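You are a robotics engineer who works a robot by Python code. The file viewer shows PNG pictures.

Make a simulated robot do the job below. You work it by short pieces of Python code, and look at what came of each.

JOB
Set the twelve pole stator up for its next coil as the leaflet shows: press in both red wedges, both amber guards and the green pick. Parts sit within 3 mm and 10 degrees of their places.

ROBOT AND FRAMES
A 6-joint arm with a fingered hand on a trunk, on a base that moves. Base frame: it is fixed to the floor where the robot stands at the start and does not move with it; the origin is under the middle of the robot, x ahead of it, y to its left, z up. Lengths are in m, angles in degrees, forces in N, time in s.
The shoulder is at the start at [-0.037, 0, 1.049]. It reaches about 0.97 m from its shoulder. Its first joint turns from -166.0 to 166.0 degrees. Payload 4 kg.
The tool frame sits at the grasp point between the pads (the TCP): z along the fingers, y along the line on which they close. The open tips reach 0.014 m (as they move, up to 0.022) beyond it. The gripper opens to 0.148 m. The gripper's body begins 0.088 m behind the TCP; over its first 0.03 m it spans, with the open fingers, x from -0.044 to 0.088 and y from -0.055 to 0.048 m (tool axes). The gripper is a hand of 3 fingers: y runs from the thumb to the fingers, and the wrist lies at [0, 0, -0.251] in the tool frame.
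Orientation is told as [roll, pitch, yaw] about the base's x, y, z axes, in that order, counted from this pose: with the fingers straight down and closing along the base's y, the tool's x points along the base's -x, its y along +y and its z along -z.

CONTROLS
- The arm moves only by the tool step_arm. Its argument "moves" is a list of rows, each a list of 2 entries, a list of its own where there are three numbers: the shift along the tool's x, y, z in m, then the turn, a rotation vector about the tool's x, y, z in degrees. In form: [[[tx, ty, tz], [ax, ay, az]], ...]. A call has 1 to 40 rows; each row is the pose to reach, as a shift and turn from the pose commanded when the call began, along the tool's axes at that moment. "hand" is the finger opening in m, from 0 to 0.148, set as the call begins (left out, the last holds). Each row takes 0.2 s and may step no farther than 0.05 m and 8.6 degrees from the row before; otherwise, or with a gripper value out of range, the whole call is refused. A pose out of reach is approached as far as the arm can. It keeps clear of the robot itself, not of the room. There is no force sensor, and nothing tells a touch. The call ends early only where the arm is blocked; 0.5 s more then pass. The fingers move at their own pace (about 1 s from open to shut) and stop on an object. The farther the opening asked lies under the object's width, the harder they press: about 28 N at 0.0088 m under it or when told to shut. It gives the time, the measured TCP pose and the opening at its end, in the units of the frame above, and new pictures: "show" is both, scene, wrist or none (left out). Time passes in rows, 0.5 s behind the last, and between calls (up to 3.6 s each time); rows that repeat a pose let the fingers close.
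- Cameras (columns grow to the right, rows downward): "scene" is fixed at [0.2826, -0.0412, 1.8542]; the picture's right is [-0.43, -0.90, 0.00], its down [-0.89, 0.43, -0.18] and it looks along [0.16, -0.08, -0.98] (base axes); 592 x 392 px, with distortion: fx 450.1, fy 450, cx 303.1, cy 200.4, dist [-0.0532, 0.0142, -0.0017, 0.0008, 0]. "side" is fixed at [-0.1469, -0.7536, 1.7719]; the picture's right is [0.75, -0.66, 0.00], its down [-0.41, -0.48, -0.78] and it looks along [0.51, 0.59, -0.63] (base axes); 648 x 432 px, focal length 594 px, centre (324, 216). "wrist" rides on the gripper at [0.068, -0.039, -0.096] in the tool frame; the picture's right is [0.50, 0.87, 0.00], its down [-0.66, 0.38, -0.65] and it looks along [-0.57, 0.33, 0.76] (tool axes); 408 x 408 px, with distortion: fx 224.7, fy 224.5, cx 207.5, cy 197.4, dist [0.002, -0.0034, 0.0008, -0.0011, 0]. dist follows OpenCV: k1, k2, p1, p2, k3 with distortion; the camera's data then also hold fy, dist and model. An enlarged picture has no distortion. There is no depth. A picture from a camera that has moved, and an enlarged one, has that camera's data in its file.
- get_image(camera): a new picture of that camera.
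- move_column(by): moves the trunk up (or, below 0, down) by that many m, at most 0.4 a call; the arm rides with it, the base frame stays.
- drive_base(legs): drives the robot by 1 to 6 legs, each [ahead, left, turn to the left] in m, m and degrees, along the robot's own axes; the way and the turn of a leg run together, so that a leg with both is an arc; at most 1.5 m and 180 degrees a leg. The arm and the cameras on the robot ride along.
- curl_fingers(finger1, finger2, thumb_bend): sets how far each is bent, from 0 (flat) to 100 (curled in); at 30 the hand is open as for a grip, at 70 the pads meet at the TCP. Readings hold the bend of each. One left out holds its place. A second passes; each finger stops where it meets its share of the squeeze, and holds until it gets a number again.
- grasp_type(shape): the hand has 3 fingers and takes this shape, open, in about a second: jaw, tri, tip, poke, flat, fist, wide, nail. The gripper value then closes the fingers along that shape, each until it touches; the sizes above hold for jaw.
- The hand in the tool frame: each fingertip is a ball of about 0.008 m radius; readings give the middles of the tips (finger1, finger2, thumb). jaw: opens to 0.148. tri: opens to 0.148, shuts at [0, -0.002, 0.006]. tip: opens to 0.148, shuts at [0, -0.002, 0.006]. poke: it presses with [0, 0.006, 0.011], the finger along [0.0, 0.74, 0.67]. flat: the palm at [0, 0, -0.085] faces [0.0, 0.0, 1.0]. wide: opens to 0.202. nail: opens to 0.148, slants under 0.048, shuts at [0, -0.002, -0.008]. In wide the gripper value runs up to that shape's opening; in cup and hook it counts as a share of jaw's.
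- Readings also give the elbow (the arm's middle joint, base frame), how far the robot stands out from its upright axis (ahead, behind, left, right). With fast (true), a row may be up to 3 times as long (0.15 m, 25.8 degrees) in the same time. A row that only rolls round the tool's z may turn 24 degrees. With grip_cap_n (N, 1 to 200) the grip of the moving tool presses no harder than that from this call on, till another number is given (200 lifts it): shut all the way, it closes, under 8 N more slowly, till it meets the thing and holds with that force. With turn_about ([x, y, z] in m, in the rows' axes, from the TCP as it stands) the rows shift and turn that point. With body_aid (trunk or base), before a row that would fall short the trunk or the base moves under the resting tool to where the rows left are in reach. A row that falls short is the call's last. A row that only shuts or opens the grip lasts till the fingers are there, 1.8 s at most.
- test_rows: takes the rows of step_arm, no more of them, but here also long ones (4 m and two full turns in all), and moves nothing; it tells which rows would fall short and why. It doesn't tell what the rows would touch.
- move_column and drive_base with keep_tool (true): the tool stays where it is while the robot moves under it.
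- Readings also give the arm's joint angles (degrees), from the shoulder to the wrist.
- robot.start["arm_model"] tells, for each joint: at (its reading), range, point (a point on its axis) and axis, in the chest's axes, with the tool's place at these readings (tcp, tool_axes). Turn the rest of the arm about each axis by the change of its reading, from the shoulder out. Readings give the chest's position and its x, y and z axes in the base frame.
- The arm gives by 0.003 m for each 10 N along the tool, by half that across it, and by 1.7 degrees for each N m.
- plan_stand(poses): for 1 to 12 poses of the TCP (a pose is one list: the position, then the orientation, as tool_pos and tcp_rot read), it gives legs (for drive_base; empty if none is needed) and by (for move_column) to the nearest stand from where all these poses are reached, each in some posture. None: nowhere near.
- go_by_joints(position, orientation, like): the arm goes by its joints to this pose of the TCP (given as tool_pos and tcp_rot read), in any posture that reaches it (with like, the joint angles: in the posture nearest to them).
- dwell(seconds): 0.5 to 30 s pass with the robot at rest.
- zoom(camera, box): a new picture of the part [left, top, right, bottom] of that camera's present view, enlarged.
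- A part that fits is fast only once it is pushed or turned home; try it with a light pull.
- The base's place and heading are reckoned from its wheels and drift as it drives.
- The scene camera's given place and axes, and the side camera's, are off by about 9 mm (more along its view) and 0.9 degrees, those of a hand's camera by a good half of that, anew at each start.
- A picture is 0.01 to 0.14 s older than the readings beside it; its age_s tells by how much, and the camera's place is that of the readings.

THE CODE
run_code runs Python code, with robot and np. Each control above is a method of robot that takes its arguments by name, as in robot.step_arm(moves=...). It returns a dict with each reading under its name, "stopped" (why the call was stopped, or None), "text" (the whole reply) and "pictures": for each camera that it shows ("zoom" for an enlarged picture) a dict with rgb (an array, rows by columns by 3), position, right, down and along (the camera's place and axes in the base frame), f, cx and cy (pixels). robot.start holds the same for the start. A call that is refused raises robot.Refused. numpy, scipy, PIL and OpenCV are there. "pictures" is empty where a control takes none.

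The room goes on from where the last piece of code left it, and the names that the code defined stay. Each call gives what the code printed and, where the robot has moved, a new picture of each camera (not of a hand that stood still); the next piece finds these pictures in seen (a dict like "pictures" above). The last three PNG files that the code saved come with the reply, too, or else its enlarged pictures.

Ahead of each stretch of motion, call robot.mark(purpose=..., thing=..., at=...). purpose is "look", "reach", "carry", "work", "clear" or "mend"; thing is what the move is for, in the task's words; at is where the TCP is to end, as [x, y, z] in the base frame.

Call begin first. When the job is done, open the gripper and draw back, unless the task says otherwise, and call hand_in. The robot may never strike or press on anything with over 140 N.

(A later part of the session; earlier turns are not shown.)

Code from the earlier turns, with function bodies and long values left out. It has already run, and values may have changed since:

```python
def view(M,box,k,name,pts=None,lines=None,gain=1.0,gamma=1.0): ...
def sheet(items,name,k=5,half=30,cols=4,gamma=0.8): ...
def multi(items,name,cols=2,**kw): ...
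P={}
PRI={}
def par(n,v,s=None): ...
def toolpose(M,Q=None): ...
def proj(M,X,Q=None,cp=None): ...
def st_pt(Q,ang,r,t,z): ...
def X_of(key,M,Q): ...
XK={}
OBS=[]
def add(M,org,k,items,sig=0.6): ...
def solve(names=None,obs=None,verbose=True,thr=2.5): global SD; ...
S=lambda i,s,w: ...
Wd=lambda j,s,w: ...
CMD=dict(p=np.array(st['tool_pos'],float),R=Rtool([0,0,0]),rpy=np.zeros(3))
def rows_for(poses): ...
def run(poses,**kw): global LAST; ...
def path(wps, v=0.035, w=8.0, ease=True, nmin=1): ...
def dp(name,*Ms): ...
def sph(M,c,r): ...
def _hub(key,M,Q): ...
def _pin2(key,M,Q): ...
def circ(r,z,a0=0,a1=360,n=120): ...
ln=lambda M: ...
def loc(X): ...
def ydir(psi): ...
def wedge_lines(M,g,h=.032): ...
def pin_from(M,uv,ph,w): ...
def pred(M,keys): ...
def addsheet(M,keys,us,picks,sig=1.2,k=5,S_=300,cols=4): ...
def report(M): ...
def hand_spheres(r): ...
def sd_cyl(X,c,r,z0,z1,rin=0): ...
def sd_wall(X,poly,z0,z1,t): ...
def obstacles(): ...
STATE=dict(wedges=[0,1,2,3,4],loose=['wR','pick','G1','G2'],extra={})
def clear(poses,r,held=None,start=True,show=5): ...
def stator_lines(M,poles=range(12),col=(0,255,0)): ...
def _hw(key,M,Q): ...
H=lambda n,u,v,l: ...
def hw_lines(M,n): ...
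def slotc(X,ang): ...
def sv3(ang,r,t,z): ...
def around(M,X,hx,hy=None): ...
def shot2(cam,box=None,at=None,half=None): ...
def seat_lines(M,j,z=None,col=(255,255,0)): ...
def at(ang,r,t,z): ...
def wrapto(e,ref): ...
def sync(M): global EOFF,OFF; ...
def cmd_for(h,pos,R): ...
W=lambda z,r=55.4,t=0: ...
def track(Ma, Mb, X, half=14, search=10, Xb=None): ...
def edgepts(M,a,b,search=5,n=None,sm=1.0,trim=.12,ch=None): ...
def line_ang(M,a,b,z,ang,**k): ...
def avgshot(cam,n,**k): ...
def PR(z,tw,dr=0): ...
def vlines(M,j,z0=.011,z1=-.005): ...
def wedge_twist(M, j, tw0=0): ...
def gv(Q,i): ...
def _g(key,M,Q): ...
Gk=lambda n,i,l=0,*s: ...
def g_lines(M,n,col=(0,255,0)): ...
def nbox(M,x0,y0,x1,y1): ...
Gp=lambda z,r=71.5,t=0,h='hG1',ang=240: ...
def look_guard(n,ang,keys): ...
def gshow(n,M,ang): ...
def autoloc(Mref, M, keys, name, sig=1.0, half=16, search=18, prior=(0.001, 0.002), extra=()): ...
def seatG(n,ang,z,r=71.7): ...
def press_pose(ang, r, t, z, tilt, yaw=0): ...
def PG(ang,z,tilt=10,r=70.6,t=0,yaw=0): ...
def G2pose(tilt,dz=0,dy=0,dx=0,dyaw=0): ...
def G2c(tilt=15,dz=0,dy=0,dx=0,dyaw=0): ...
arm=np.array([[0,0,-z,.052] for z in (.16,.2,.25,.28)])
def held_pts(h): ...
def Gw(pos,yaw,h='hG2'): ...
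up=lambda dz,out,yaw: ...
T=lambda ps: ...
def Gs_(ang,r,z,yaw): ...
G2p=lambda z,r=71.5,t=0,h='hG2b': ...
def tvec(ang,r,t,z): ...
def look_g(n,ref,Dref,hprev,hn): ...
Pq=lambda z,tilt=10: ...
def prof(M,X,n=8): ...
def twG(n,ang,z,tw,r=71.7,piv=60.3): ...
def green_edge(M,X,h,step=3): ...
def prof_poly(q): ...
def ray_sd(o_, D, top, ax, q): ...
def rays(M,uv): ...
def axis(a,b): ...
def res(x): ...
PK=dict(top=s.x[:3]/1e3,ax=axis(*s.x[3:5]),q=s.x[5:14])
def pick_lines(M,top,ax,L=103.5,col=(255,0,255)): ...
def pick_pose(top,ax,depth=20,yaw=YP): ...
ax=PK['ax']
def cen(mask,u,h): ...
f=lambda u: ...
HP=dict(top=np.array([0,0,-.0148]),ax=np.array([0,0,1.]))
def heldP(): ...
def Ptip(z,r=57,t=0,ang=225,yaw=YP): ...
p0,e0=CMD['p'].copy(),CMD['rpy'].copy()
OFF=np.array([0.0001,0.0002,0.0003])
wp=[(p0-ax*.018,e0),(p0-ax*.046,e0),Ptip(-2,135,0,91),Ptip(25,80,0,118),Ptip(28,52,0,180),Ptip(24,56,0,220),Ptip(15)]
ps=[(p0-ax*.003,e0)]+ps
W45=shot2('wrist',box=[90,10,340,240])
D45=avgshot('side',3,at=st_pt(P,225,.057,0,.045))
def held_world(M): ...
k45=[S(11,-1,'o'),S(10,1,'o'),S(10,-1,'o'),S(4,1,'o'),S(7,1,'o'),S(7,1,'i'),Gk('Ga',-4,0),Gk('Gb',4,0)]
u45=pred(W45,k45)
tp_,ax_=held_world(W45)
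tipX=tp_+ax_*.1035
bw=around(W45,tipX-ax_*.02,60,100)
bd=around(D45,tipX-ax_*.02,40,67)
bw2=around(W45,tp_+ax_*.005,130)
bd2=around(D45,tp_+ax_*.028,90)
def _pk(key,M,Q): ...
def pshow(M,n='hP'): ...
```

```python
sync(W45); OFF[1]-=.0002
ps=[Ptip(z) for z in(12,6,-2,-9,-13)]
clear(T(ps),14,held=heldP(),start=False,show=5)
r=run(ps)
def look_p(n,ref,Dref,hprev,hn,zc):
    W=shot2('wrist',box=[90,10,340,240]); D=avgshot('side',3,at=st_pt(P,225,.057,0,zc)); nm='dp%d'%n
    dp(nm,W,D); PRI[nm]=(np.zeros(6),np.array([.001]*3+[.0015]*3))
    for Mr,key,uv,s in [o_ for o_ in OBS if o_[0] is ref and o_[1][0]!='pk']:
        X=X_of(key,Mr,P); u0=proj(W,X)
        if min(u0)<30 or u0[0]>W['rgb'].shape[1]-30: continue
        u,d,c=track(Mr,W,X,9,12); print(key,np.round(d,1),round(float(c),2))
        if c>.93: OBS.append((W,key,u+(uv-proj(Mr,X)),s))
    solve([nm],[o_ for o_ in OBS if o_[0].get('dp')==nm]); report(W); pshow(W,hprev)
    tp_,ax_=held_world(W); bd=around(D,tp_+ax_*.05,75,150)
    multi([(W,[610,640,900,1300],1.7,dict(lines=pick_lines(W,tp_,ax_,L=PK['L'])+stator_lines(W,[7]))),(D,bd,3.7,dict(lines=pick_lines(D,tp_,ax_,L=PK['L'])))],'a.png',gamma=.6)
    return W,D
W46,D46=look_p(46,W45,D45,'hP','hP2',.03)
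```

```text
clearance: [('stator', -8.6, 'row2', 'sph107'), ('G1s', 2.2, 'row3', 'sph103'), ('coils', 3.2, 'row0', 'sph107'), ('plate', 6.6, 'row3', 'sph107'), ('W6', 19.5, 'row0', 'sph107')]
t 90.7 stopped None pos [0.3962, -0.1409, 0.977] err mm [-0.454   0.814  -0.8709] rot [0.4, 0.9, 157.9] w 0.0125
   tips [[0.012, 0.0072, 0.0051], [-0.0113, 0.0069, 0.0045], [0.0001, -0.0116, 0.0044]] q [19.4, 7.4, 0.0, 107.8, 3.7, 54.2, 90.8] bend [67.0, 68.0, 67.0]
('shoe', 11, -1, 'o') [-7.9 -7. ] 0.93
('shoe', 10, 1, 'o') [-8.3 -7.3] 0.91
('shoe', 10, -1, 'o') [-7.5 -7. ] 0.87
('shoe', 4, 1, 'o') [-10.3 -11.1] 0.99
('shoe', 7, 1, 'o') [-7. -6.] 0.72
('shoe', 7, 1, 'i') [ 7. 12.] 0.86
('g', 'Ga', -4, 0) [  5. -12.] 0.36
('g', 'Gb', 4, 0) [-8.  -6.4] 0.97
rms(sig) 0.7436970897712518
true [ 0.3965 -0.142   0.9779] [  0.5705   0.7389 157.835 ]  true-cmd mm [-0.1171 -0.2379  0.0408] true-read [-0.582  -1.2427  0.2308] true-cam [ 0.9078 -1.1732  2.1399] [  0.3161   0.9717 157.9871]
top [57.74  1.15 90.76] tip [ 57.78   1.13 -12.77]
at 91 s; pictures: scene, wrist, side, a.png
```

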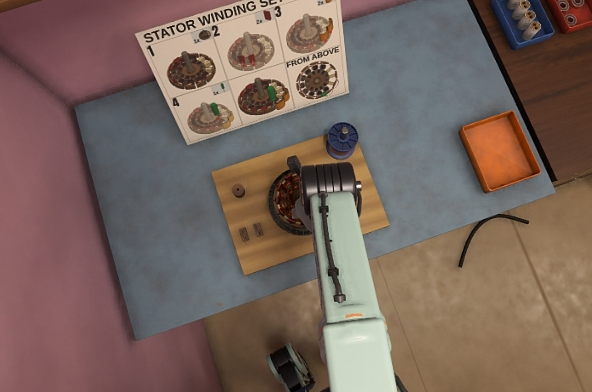

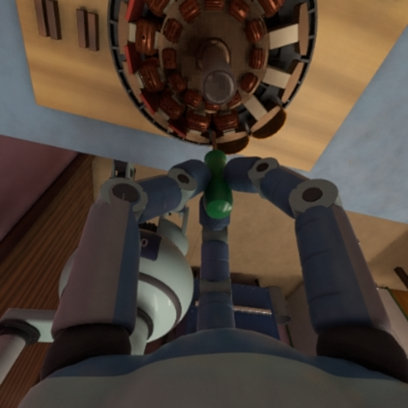

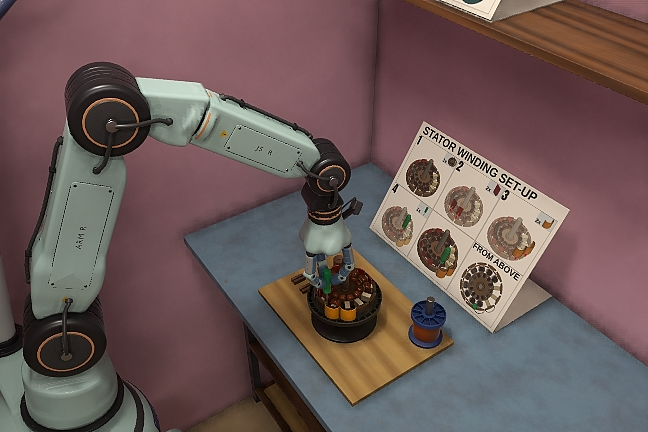

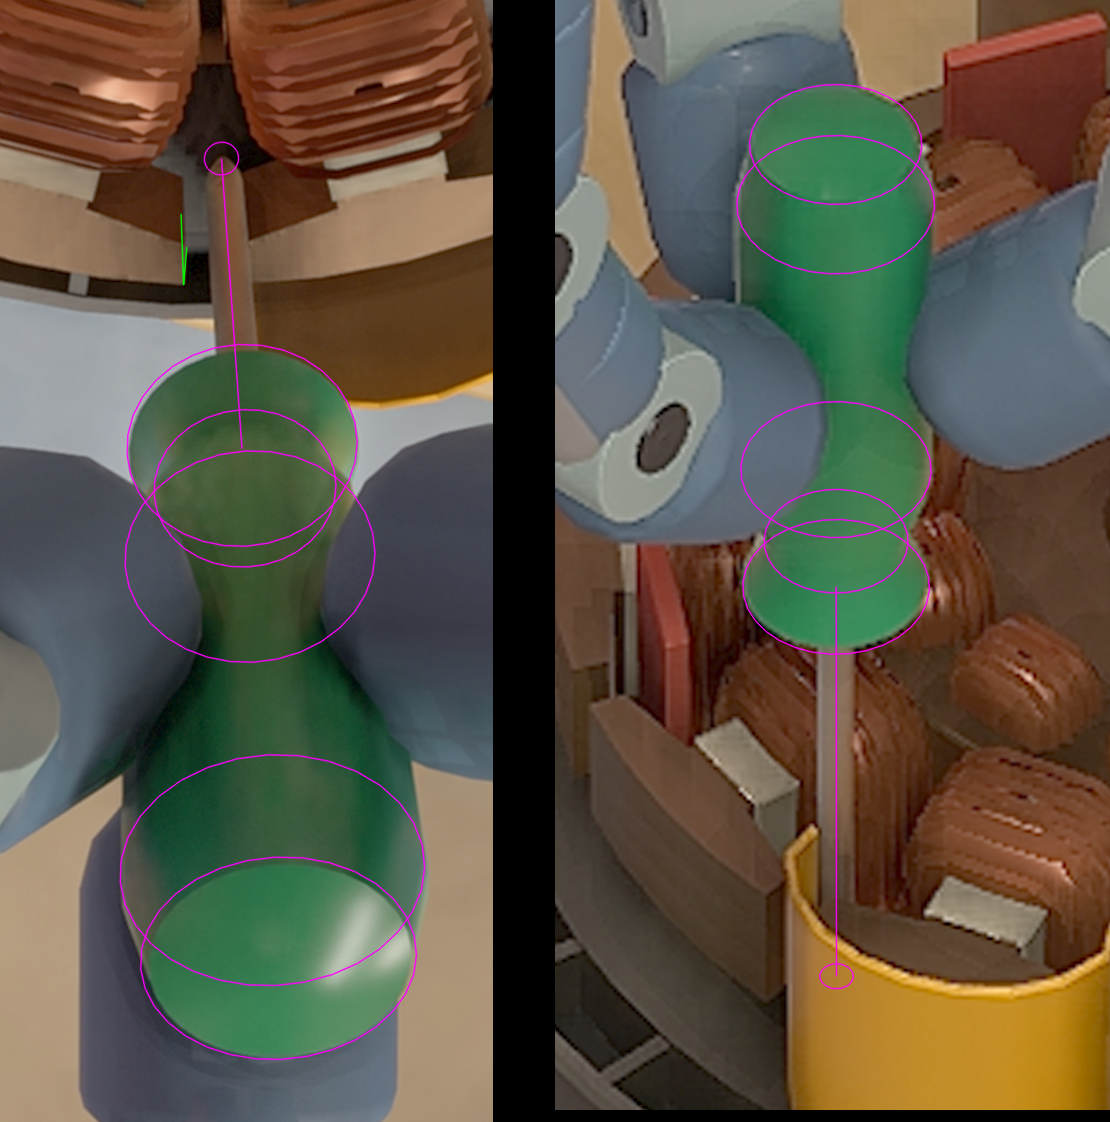

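```python
k46=[S(11,-1,'o'),S(10,1,'o'),S(10,-1,'o'),S(4,1,'o'),S(7,1,'o'),S(7,1,'i'),('pk','hP','Lp'),Gk('Gb',4,0)]; u46=pred(W46,k46)
sheet([(W46,u) for u in u46],'c.png',k=7.5,half=20,gamma=.55)
for s_ in(0.,.0536): print(s_,track(D45,D46,X_of(('pk','hP',s_),D45,P)+([0,0,0] if s_==0 else [0,0,-.003]),22,6,Xb=X_of(('pk','hP',s_),D46,P)+([0,0,0] if s_==0 else [0,0,-.003]))[1:])
```

```text
0.0 (array([-1.47  , -1.7942]), np.float32(0.8457776))
0.0536 (array([ 0.1221, -0.9112]), np.float32(0.91821873))
at 91 s; pictures: c.png
```

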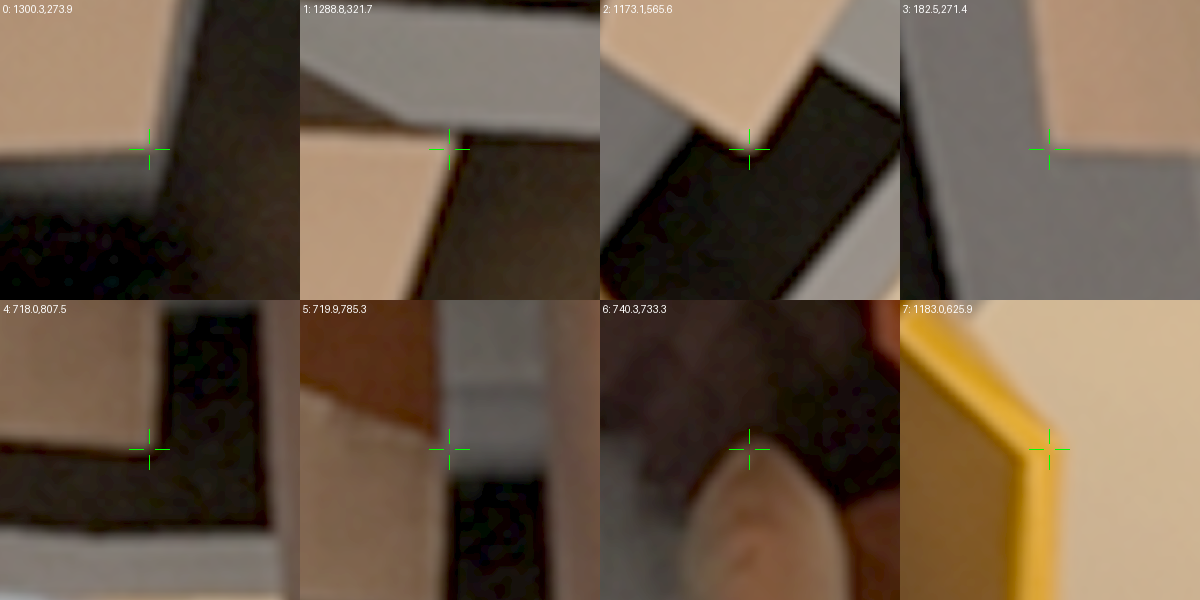

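```python
addsheet(W46,k46[:6],u46[:6],[(150,149),(450,139),(750,149),None,(155,451),(441,438)],sig=.8,k=7.5)
solve(['dp46'],[o_ for o_ in OBS if o_[0].get('dp')=='dp46']); pshow(W46); sync(W46)
ps=[(CMD['p']+tvec(225,-.6,-.8,-2.5),CMD['rpy']),(CMD['p']+tvec(225,-.6,-.8,-5),CMD['rpy'])]
r=run(ps)
W47,D47=look_p(47,W46,D46,'hP','hP2',.03)
```

```text
rms(sig) 0.8481707500449429
top [57.74  1.18 90.81] tip [ 57.82   1.13 -12.72]
t 91.4 stopped None pos [0.3964, -0.1397, 0.9726] err mm [-0.7398  1.14   -0.2709] rot [0.4, 0.9, 157.9] w 0.0125
   tips [[0.012, 0.0072, 0.0051], [-0.0113, 0.0069, 0.0045], [0.0001, -0.0116, 0.0044]] q [19.2, 7.8, 0.0, 108.1, 3.7, 53.4, 91.0] bend [67.0, 68.0, 67.0]
('shoe', 11, -1, 'o') [1.  5.2] 0.98
('shoe', 4, 1, 'o') [2.2 4.9] 0.99
('g', 'Gb', 4, 0) [0.9 4.3] 1.0
('shoe', 11, -1, 'o') [1.  5.2] 0.98
('shoe', 10, 1, 'o') [1.4 4.4] 0.95
('shoe', 10, -1, 'o') [1.3 4.6] 0.99
('shoe', 7, 1, 'o') [0.8 3.6] 0.98
('shoe', 7, 1, 'i') [-0.2  1.5] 0.82
rms(sig) 0.831474301578672
true [ 0.3975 -0.1409  0.9727] [  0.5509   0.7105 157.8328]  true-cmd mm [ 0.311  -0.0394 -0.1506] true-read [ 0.4305  0.2219 -0.2403] true-cam [ 0.6807 -1.4035  1.0144] [  0.2865   0.9249 157.9672]
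top [56.68  0.22 85.57] tip [ 56.76   0.14 -17.96]
at 91 s; pictures: scene, wrist, side, a.png
```

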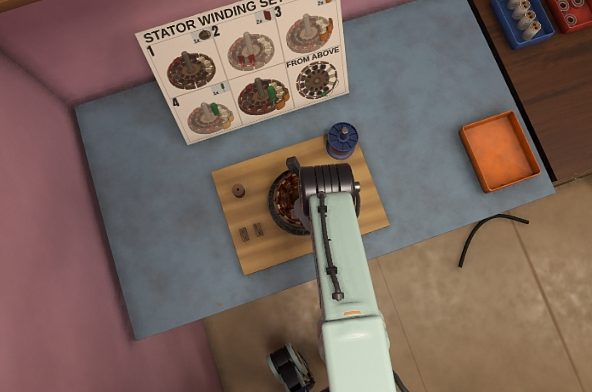

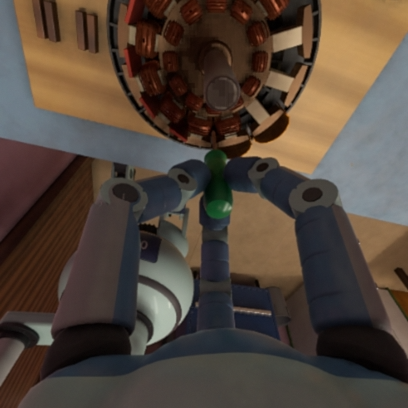

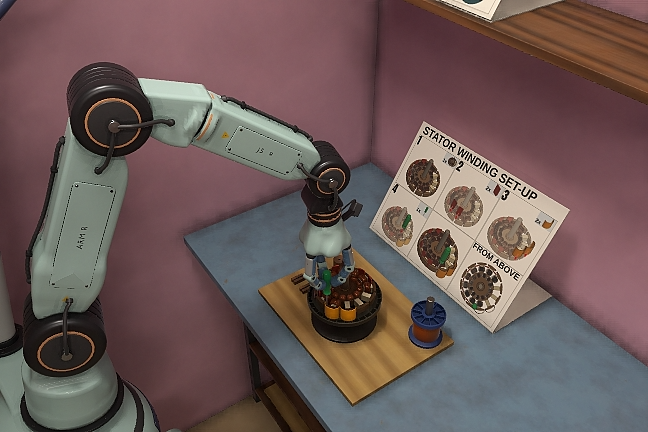

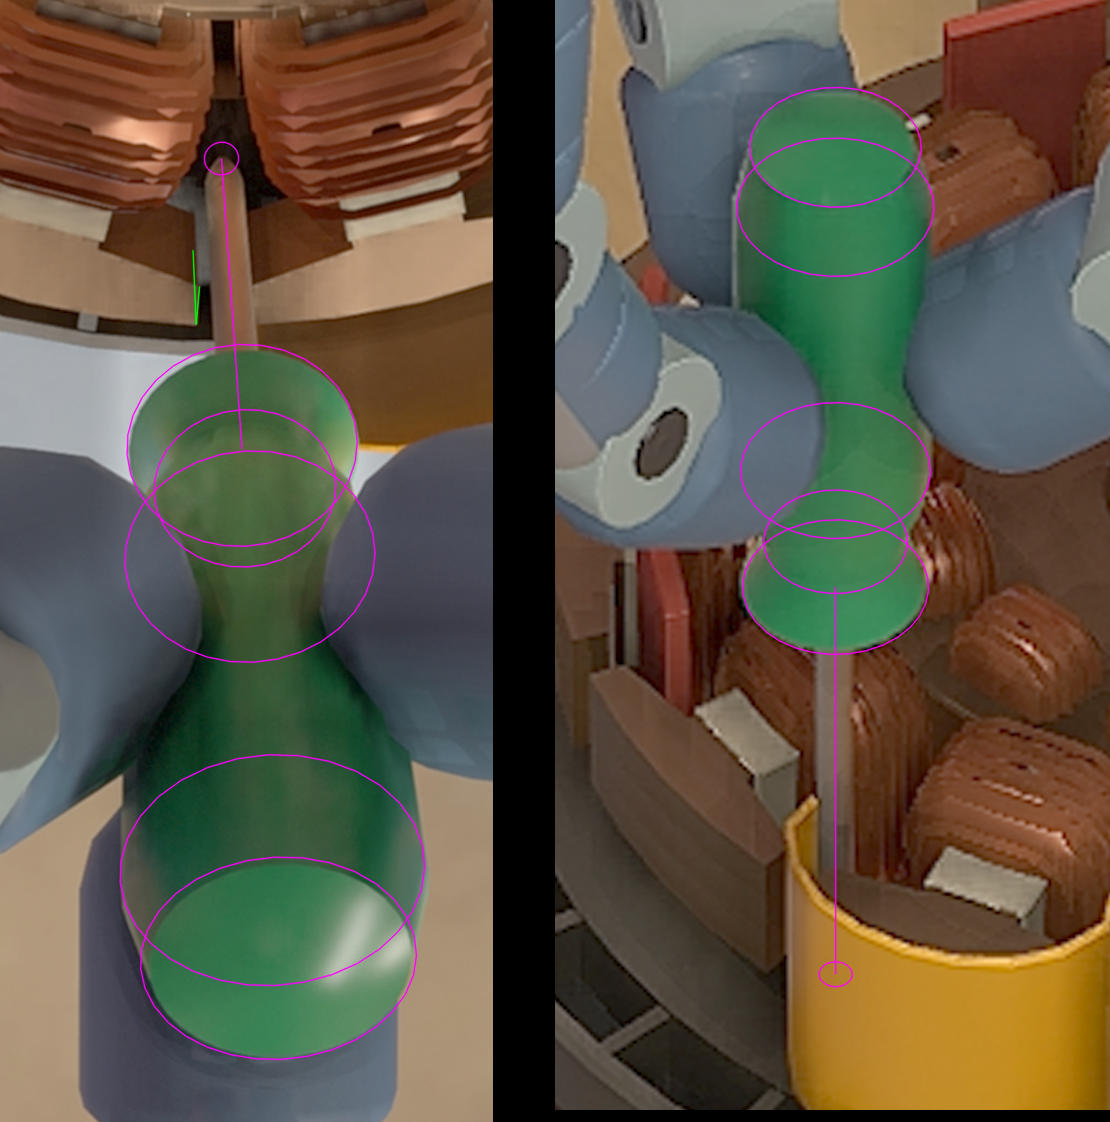

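```python
p47=CMD['p'].copy(); e47=CMD['rpy'].copy()
ps=[(p47+tvec(225,.1,0,-z),e47) for z in(1.5,3,5,7.5,10)]
robot.mark(purpose='work',thing='green pick',at=ps[-1][0].tolist())
r=run(ps)
W48=shot2('wrist',box=[90,10,340,240]); D48=avgshot('side',3,at=st_pt(P,225,.057,0,.03))
seatP=(st_pt(P,225,.057,0,(PK['L']-21)/1e3),np.array([0,0,-1.]))
tp_,ax_=held_world(W48)
multi([(W48,[610,640,900,1300],1.7,dict(lines=pick_lines(W48,tp_,ax_,L=PK['L']))),(D48,around(D48,seatP[0]-[0,0,.05],75,150),3.7,dict(lines=pick_lines(D48,*seatP,L=PK['L'],col=(255,255,0))))],'a.png',gamma=.6)
def mv(Da,Db):
    X=X_of(('pk','hP',.0536),D47,P)-[0,0,.003]
    for nm,Xq,h in(('flange',X,16),('top',X_of(('pk','hP',0.),D47,P),16),('finger joint',toolpose(D47)[0]+toolpose(D47)[1]@np.array([-.026,.022,-.012]),14)):
        u,d,c=track(Da,Db,Xq,h,16); print(nm,np.round(d,2),round(float(c),2))
mv(D47,D48); print(proj(D48,seatP[0]-[0,0,.001])-proj(D48,seatP[0]))
```

```text
t 92.6 stopped None pos [0.3975, -0.1395, 0.9685] err mm [0.4593 1.3535 5.6291] rot [0.3, 1.2, 157.9] w 0.0128
   tips [[0.012, 0.0072, 0.0051], [-0.0105, 0.0065, 0.0058], [0.0001, -0.0116, 0.0044]] q [19.1, 8.1, 0.0, 108.5, 3.8, 52.6, 91.0] bend [67.0, 68.0, 67.0]
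flange [0.31 6.68] 0.96
top [-1.44  6.85] 0.88
finger joint [0.03 9.67] 0.97
[0.0046 2.2741]
at 93 s; pictures: scene, wrist, side, a.png
```

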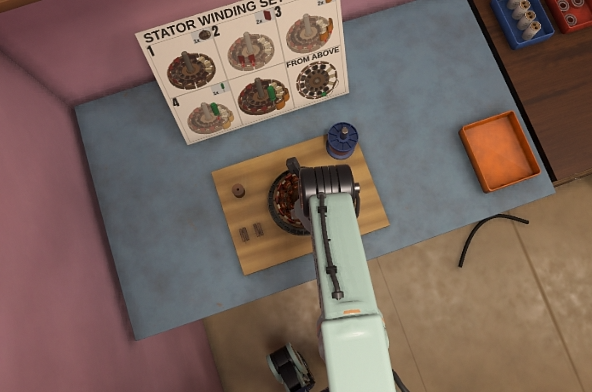

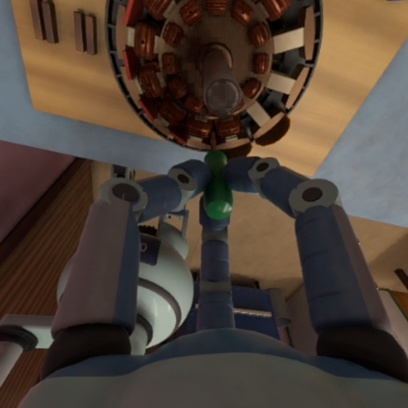

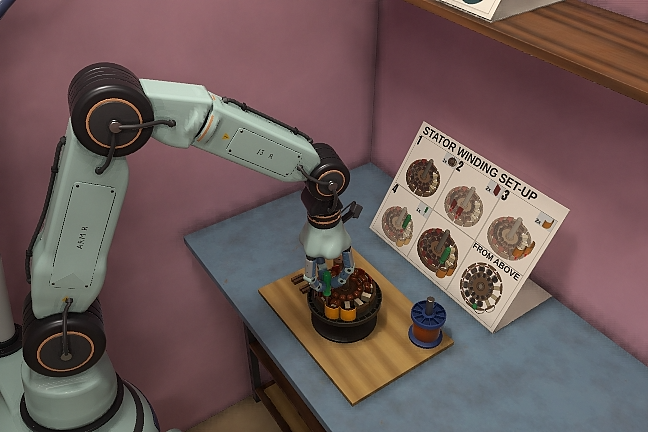

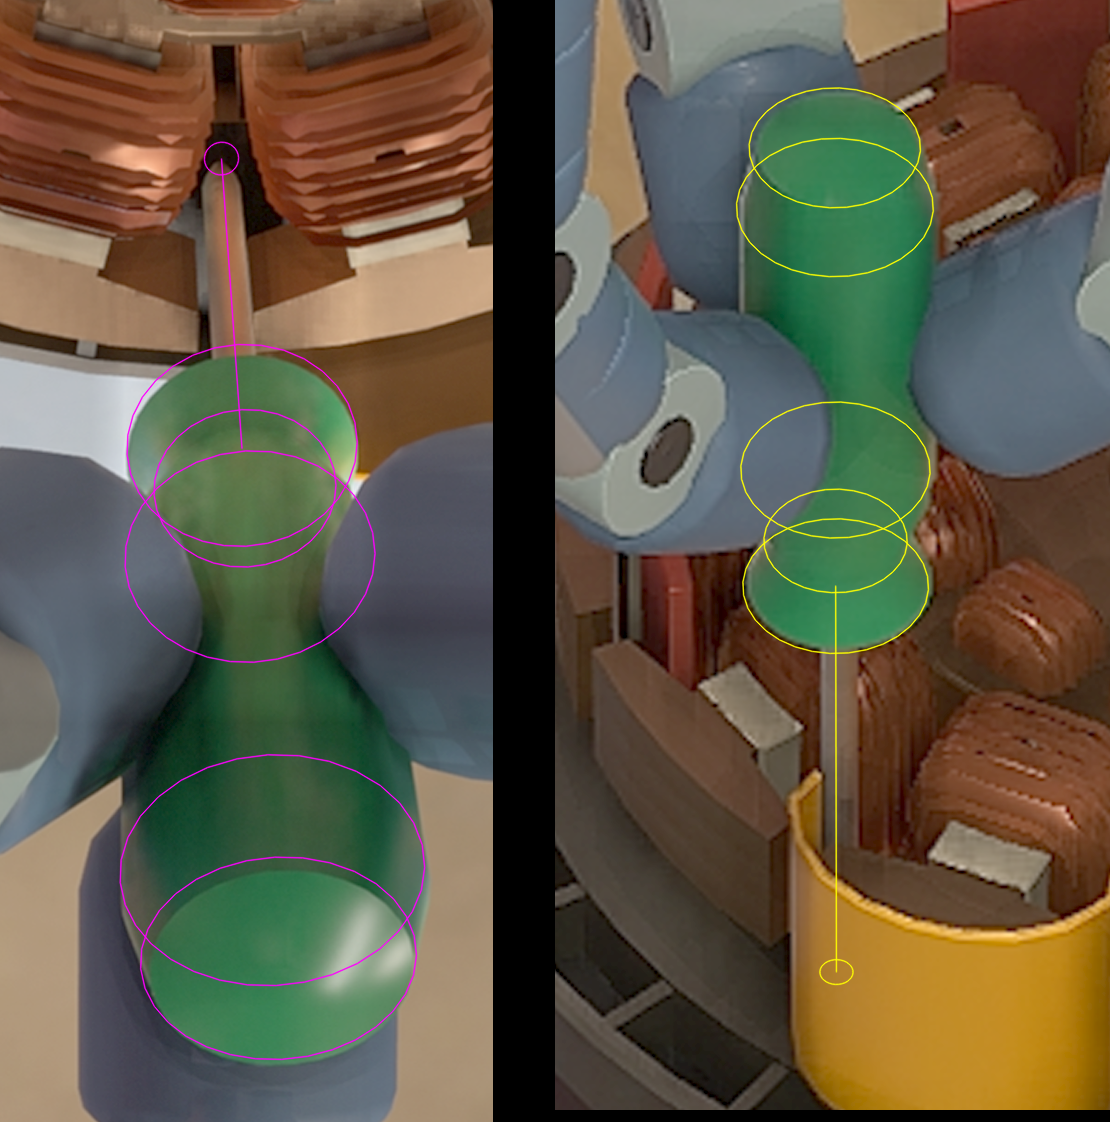

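```python
ps=[(p47+tvec(225,.1,0,-z),e47) for z in(7,4,2.5,1.7)]
r=run(ps)
W49=shot2('wrist',box=[90,10,340,240]); D49=avgshot('side',3,at=st_pt(P,225,.057,0,.03))
mv(D47,D49)
for nm,X in (('G1',X_of(Gk('Ga',0,0),D49,P)),('shaft',st_pt(P,0,0,0,.005)),('W6',X_of(Wd(6,1,'o'),D49,P))): print(nm,track(D48,D49,X,10,4)[1:])
multi([(D48,around(D48,seatP[0]-[0,0,.05],75,150),3.7,dict(lines=pick_lines(D48,*seatP,L=PK['L'],col=(255,255,0)))),(D49,around(D48,seatP[0]-[0,0,.05],75,150),3.7,dict(lines=pick_lines(D49,*seatP,L=PK['L'],col=(255,255,0))))],'a.png',gamma=.6)
```

```text
t 93.5 stopped None pos [0.3965, -0.1396, 0.9697] err mm [-0.5407  1.2535 -1.4709] rot [0.2, 1.0, 157.9] w 0.0127
   tips [[0.012, 0.0072, 0.0051], [-0.0107, 0.0081, 0.005], [0.0001, -0.0116, 0.0044]] q [19.2, 8.1, 0.0, 108.3, 3.8, 53.0, 90.9] bend [67.0, 68.0, 67.0]
flange [0.76 6.77] 0.97
top [-1.13  6.8 ] 0.89
finger joint [0.97 7.68] 0.98
G1 (array([-0.7172, -0.067 ]), np.float32(0.9942294))
shaft (array([ 0.4272, -0.5694]), np.float32(0.9584694))
W6 (array([ 0.2116, -1.1661]), np.float32(0.9663709))
at 94 s; pictures: scene, wrist, side, a.png
```

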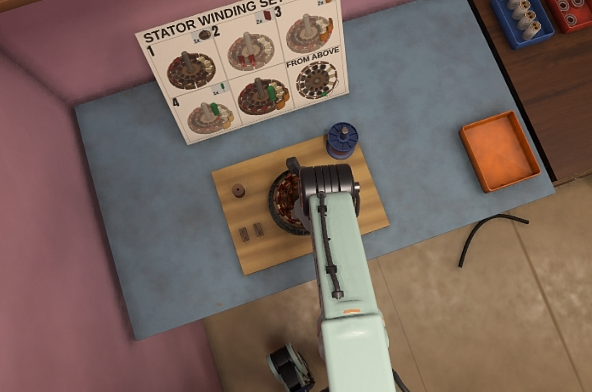

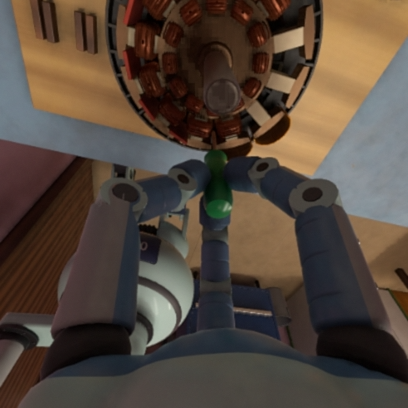

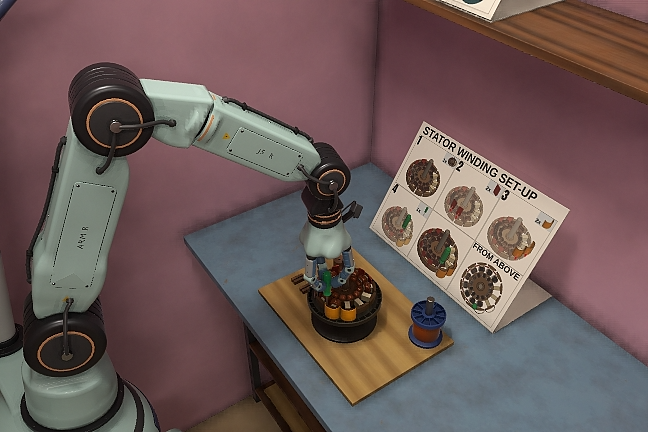

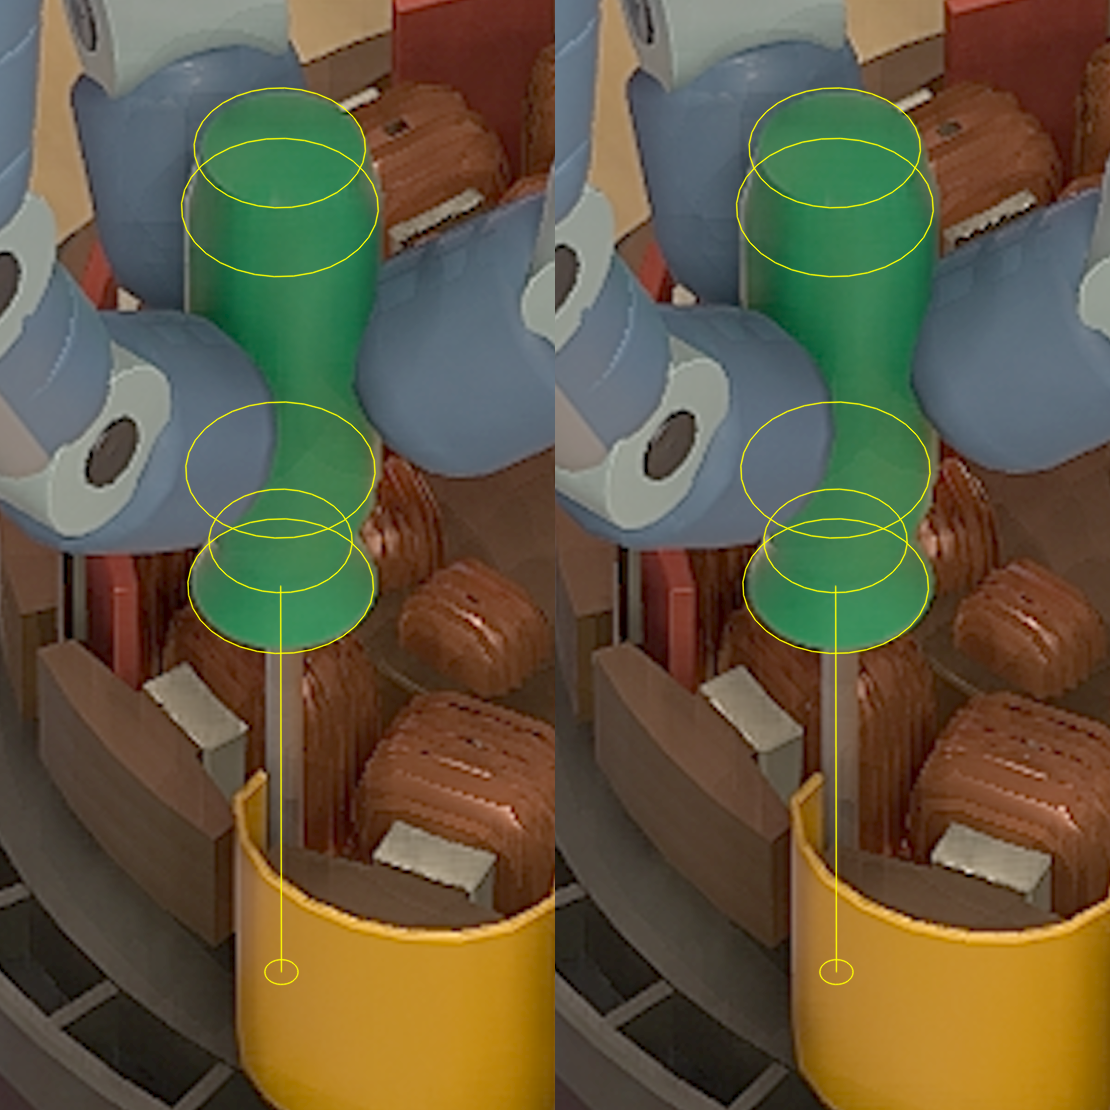

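```python
robot.mark(purpose='clear',thing='green pick',at=(p47+[0,0,.10]).tolist())
r=run([(p47+tvec(225,.1,0,-3.0),e47)],hand=0.04)
W50=shot2('wrist',box=[90,10,340,240]); D50=avgshot('side',3,at=st_pt(P,225,.057,0,.03))
mv(D47,D50)
multi([(W50,[560,640,950,1300],1.7,dict(lines=pick_lines(W50,*seatP,L=PK['L'],col=(255,255,0)))),(D50,around(D48,seatP[0]-[0,0,.05],90,150),3.7,dict(lines=pick_lines(D50,*seatP,L=PK['L'],col=(255,255,0))))],'a.png',gamma=.6)
```

```text
t 94.2 stopped None pos [0.3966, -0.1403, 0.9695] err mm [-0.4407  0.5535 -0.3709] rot [0.2, 1.0, 157.9] w 0.0195
   tips [[0.0157, 0.0092, 0.006], [-0.0137, 0.008, 0.0056], [0.0005, -0.0169, 0.0053]] q [19.3, 8.0, 0.0, 108.3, 3.7, 53.1, 90.9] bend [65.0, 66.0, 65.0]
flange [1.28 7.05] 0.97
top [-1.01  6.77] 0.9
finger joint [-10.  16.] 0.95
at 94 s; pictures: scene, wrist, side, a.png
```

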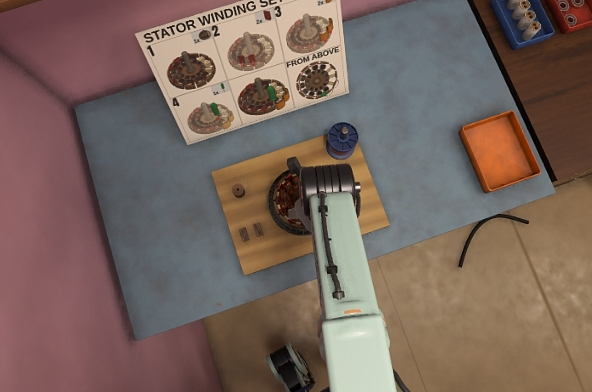

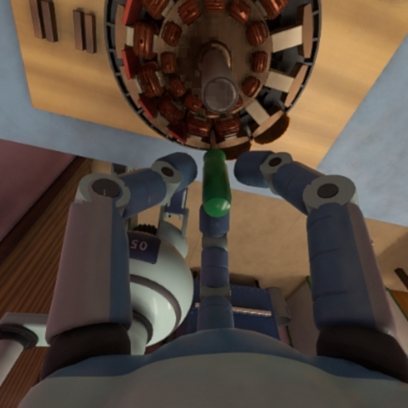

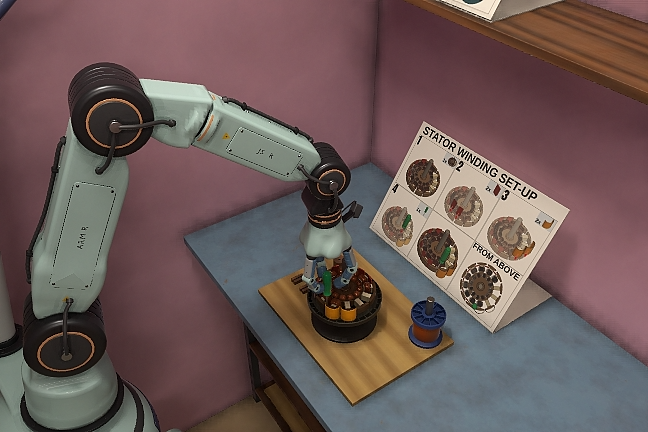

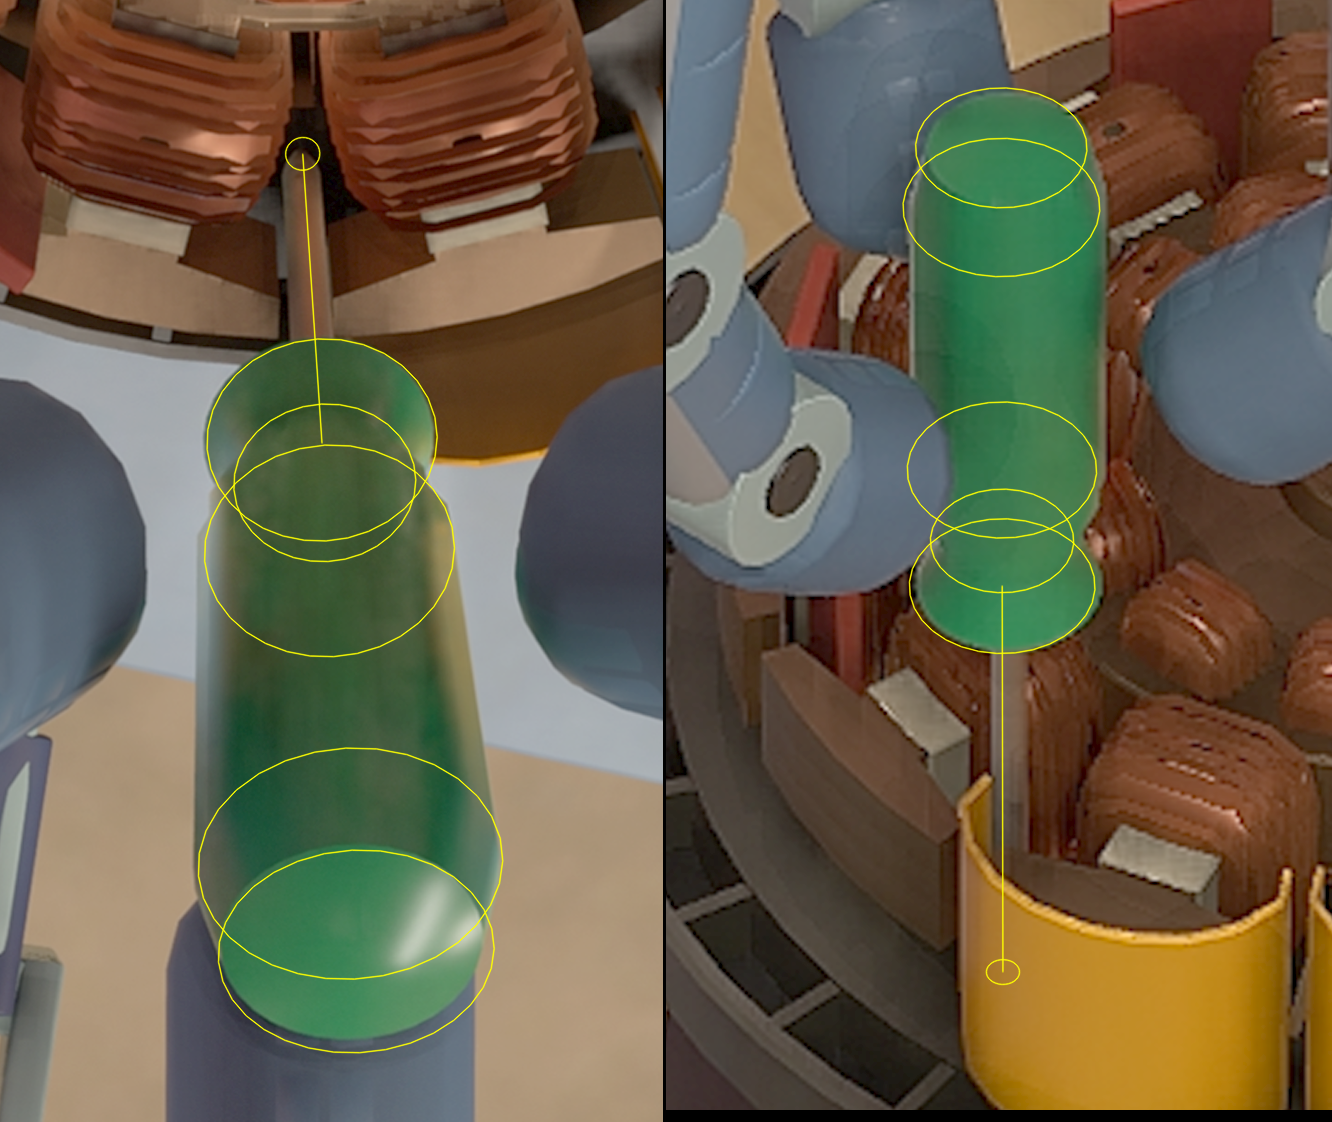

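```python
STATE['loose']=['pick']; P['picktop']=seatP[0].copy()
p0,e0=CMD['p'].copy(),CMD['rpy'].copy()
wp=[(p0+[0,0,.025],e0),(p0+[-.002,.003,.058],e0),(np.array([.372,-.085,1.062]),e0),(np.array([.34,-.005,1.075]),e0)]
ps=path(wp,v=.026,w=8); clear(T(ps),27,held=arm,start=False,show=4)
print(robot.test_rows(moves=rows_for(ps))['text'])
robot.mark(purpose='clear',thing='twelve pole stator',at=ps[-1][0].tolist())
r=run(ps,hand=0.06)
S51=avgshot('scene',3,at=st_pt(P,0,0,0,0),half=(42,42)); D51=avgshot('side',3,at=st_pt(P,240,.02,0,.015),half=(54,48))
ln=lambda M:pick_lines(M,*seatP,L=PK['L'],col=(255,255,0))[:1]+seat_lines(M,5)+seat_lines(M,6)+g_lines(M,'Ga')[:1]+g_lines(M,'Gb')[:1]
view(S51,[0,0,S51['rgb'].shape[1],S51['rgb'].shape[0]],2.2,'b.png',gamma=.65,lines=ln(S51))
view(D51,[0,0,D51['rgb'].shape[1],D51['rgb'].shape[0]],2,'a.png',gamma=.65,lines=ln(D51))
```

```text
clearance: [('pick', 8.8, 'row0', 'sph20'), ('shaft', 32.1, 'row0', 'sph19'), ('W6', 54.4, 'row0', 'sph62'), ('G2s', 56.2, 'row0', 'sph20')]
every row is in reach
fingertips at the last pose, as now bent (base frame): [[0.356, -0.025, 1.069], [0.315, -0.008, 1.068], [0.35, 0.02, 1.068]]
t 96.8 stopped None pos [0.3406, -0.0062, 1.0739] err mm [ 0.6 -1.2 -1.1] rot [0.3, 1.0, 157.9] w 0.0609
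   tips [[0.0331, 0.0191, 0.0063], [-0.0317, 0.0194, 0.0058], [-0.0001, -0.0379, 0.0051]] q [0.4, -10.0, 0.0, 112.3, -0.8, 66.6, 112.0] bend [54.0, 54.0, 53.0]
at 97 s; pictures: scene, wrist, side, b.png, a.png
```

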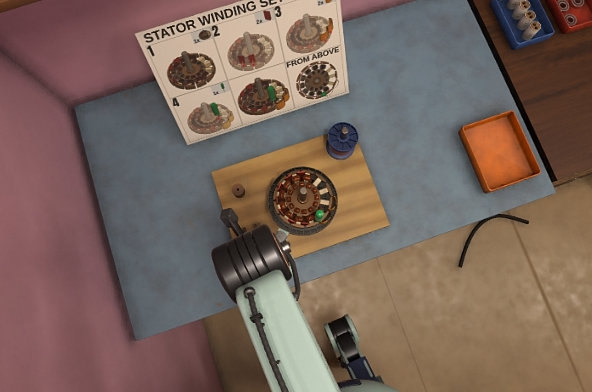

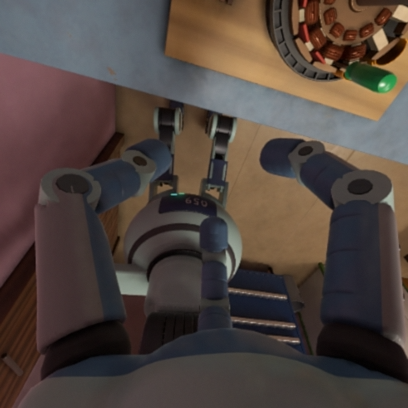

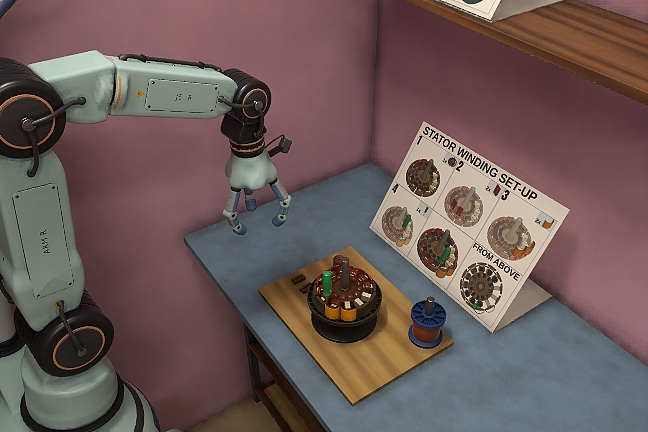

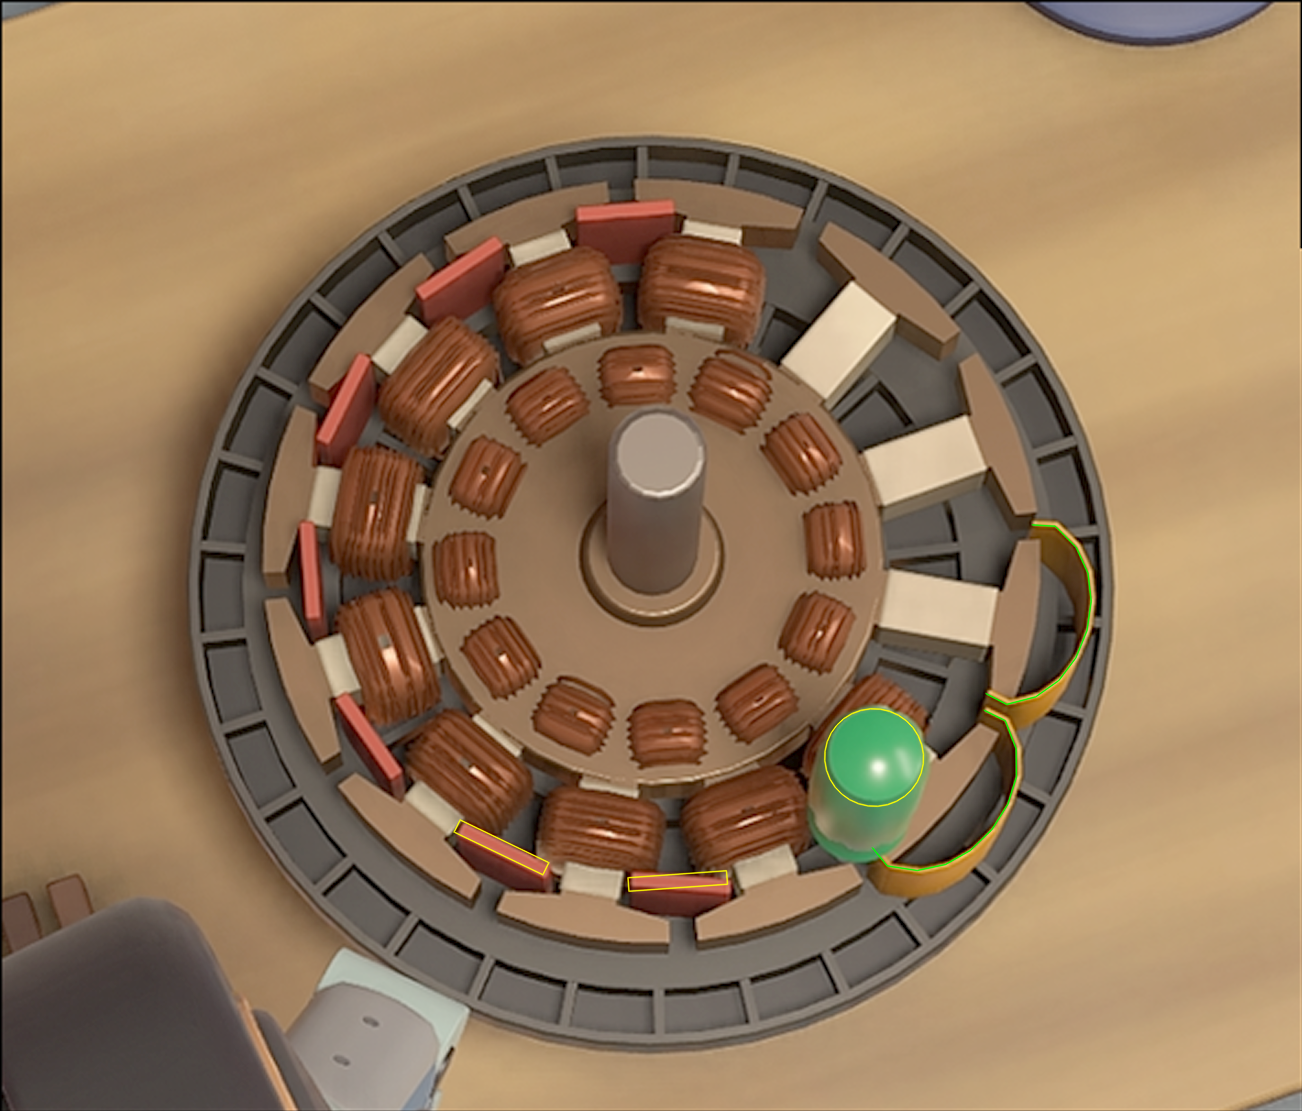

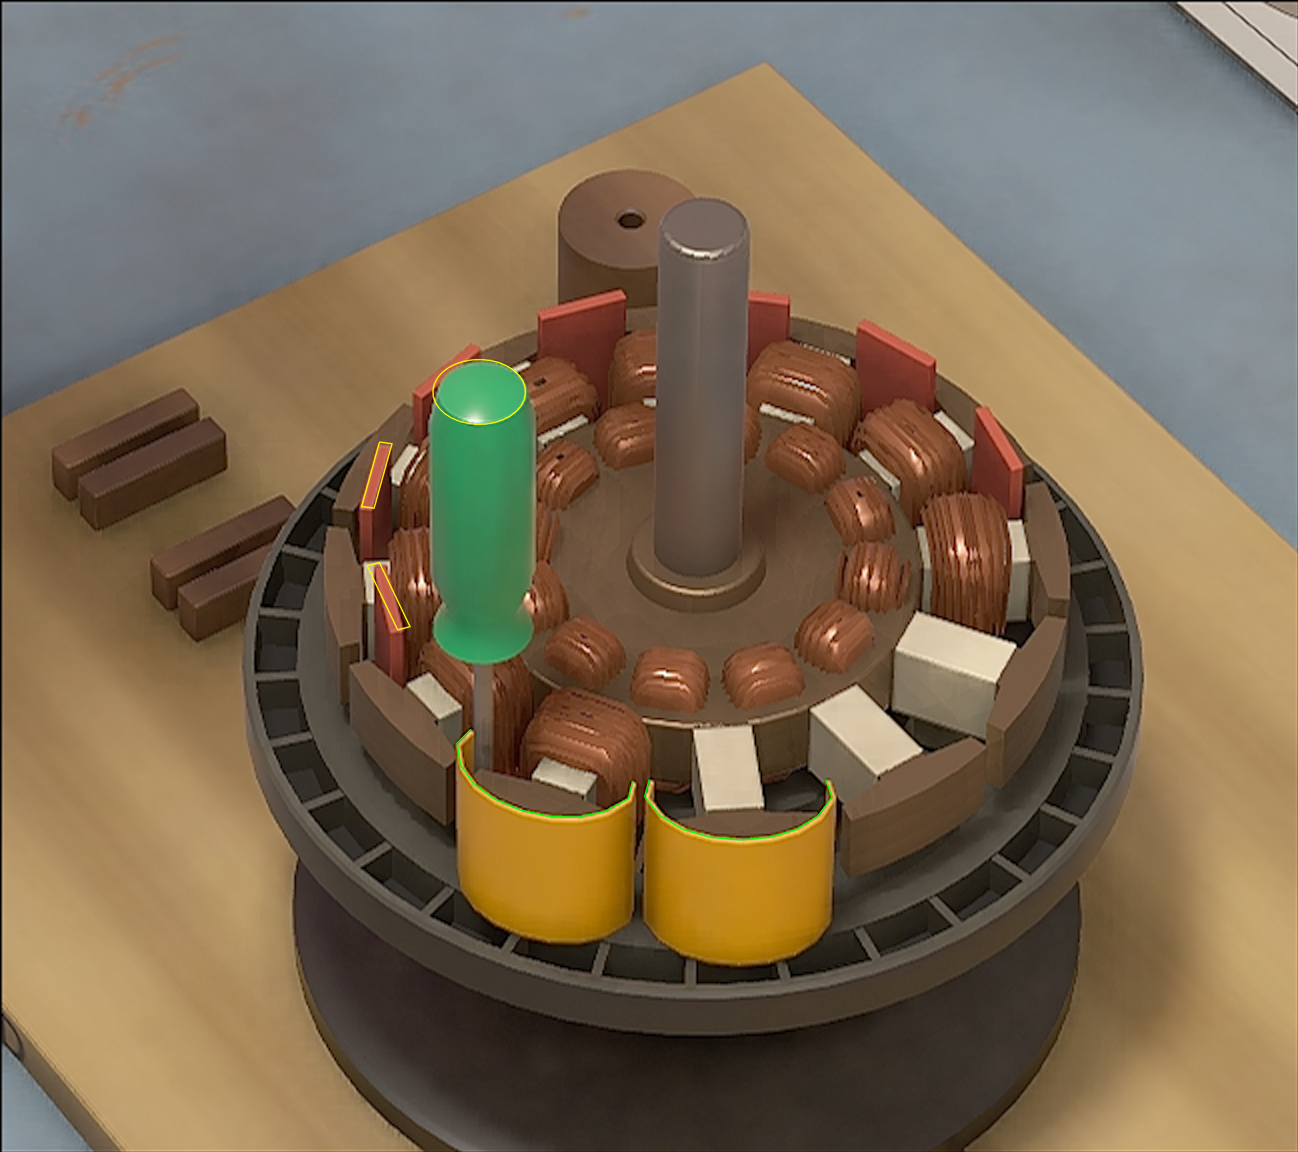

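```python
S52=avgshot('scene',8,at=st_pt(P,190,.05,0,.005)); W52=shot2('wrist',box=[265,0,408,110])
D52=avgshot('side',6,at=st_pt(P,190,.05,0,.005))
Xw=st_pt(P,195,.0555,0,.011)
bS=around(S52,Xw,50); bD=around(D52,Xw,50); bW=around(W52,Xw,100); print(bS,bD,bW)
multi([(S52,bS,7),(D52,bD,7)],'a.png',gamma=.7)
view(W52,[0,0,W52['rgb'].shape[1],W52['rgb'].shape[0]],1.5,'b.png',gamma=.6,lines=seat_lines(W52,5)+seat_lines(W52,6))
```

```text
[261, 159, 361, 259] [262, 166, 362, 266] [254, 251, 454, 451]
at 97 s; pictures: a.png, b.png
```

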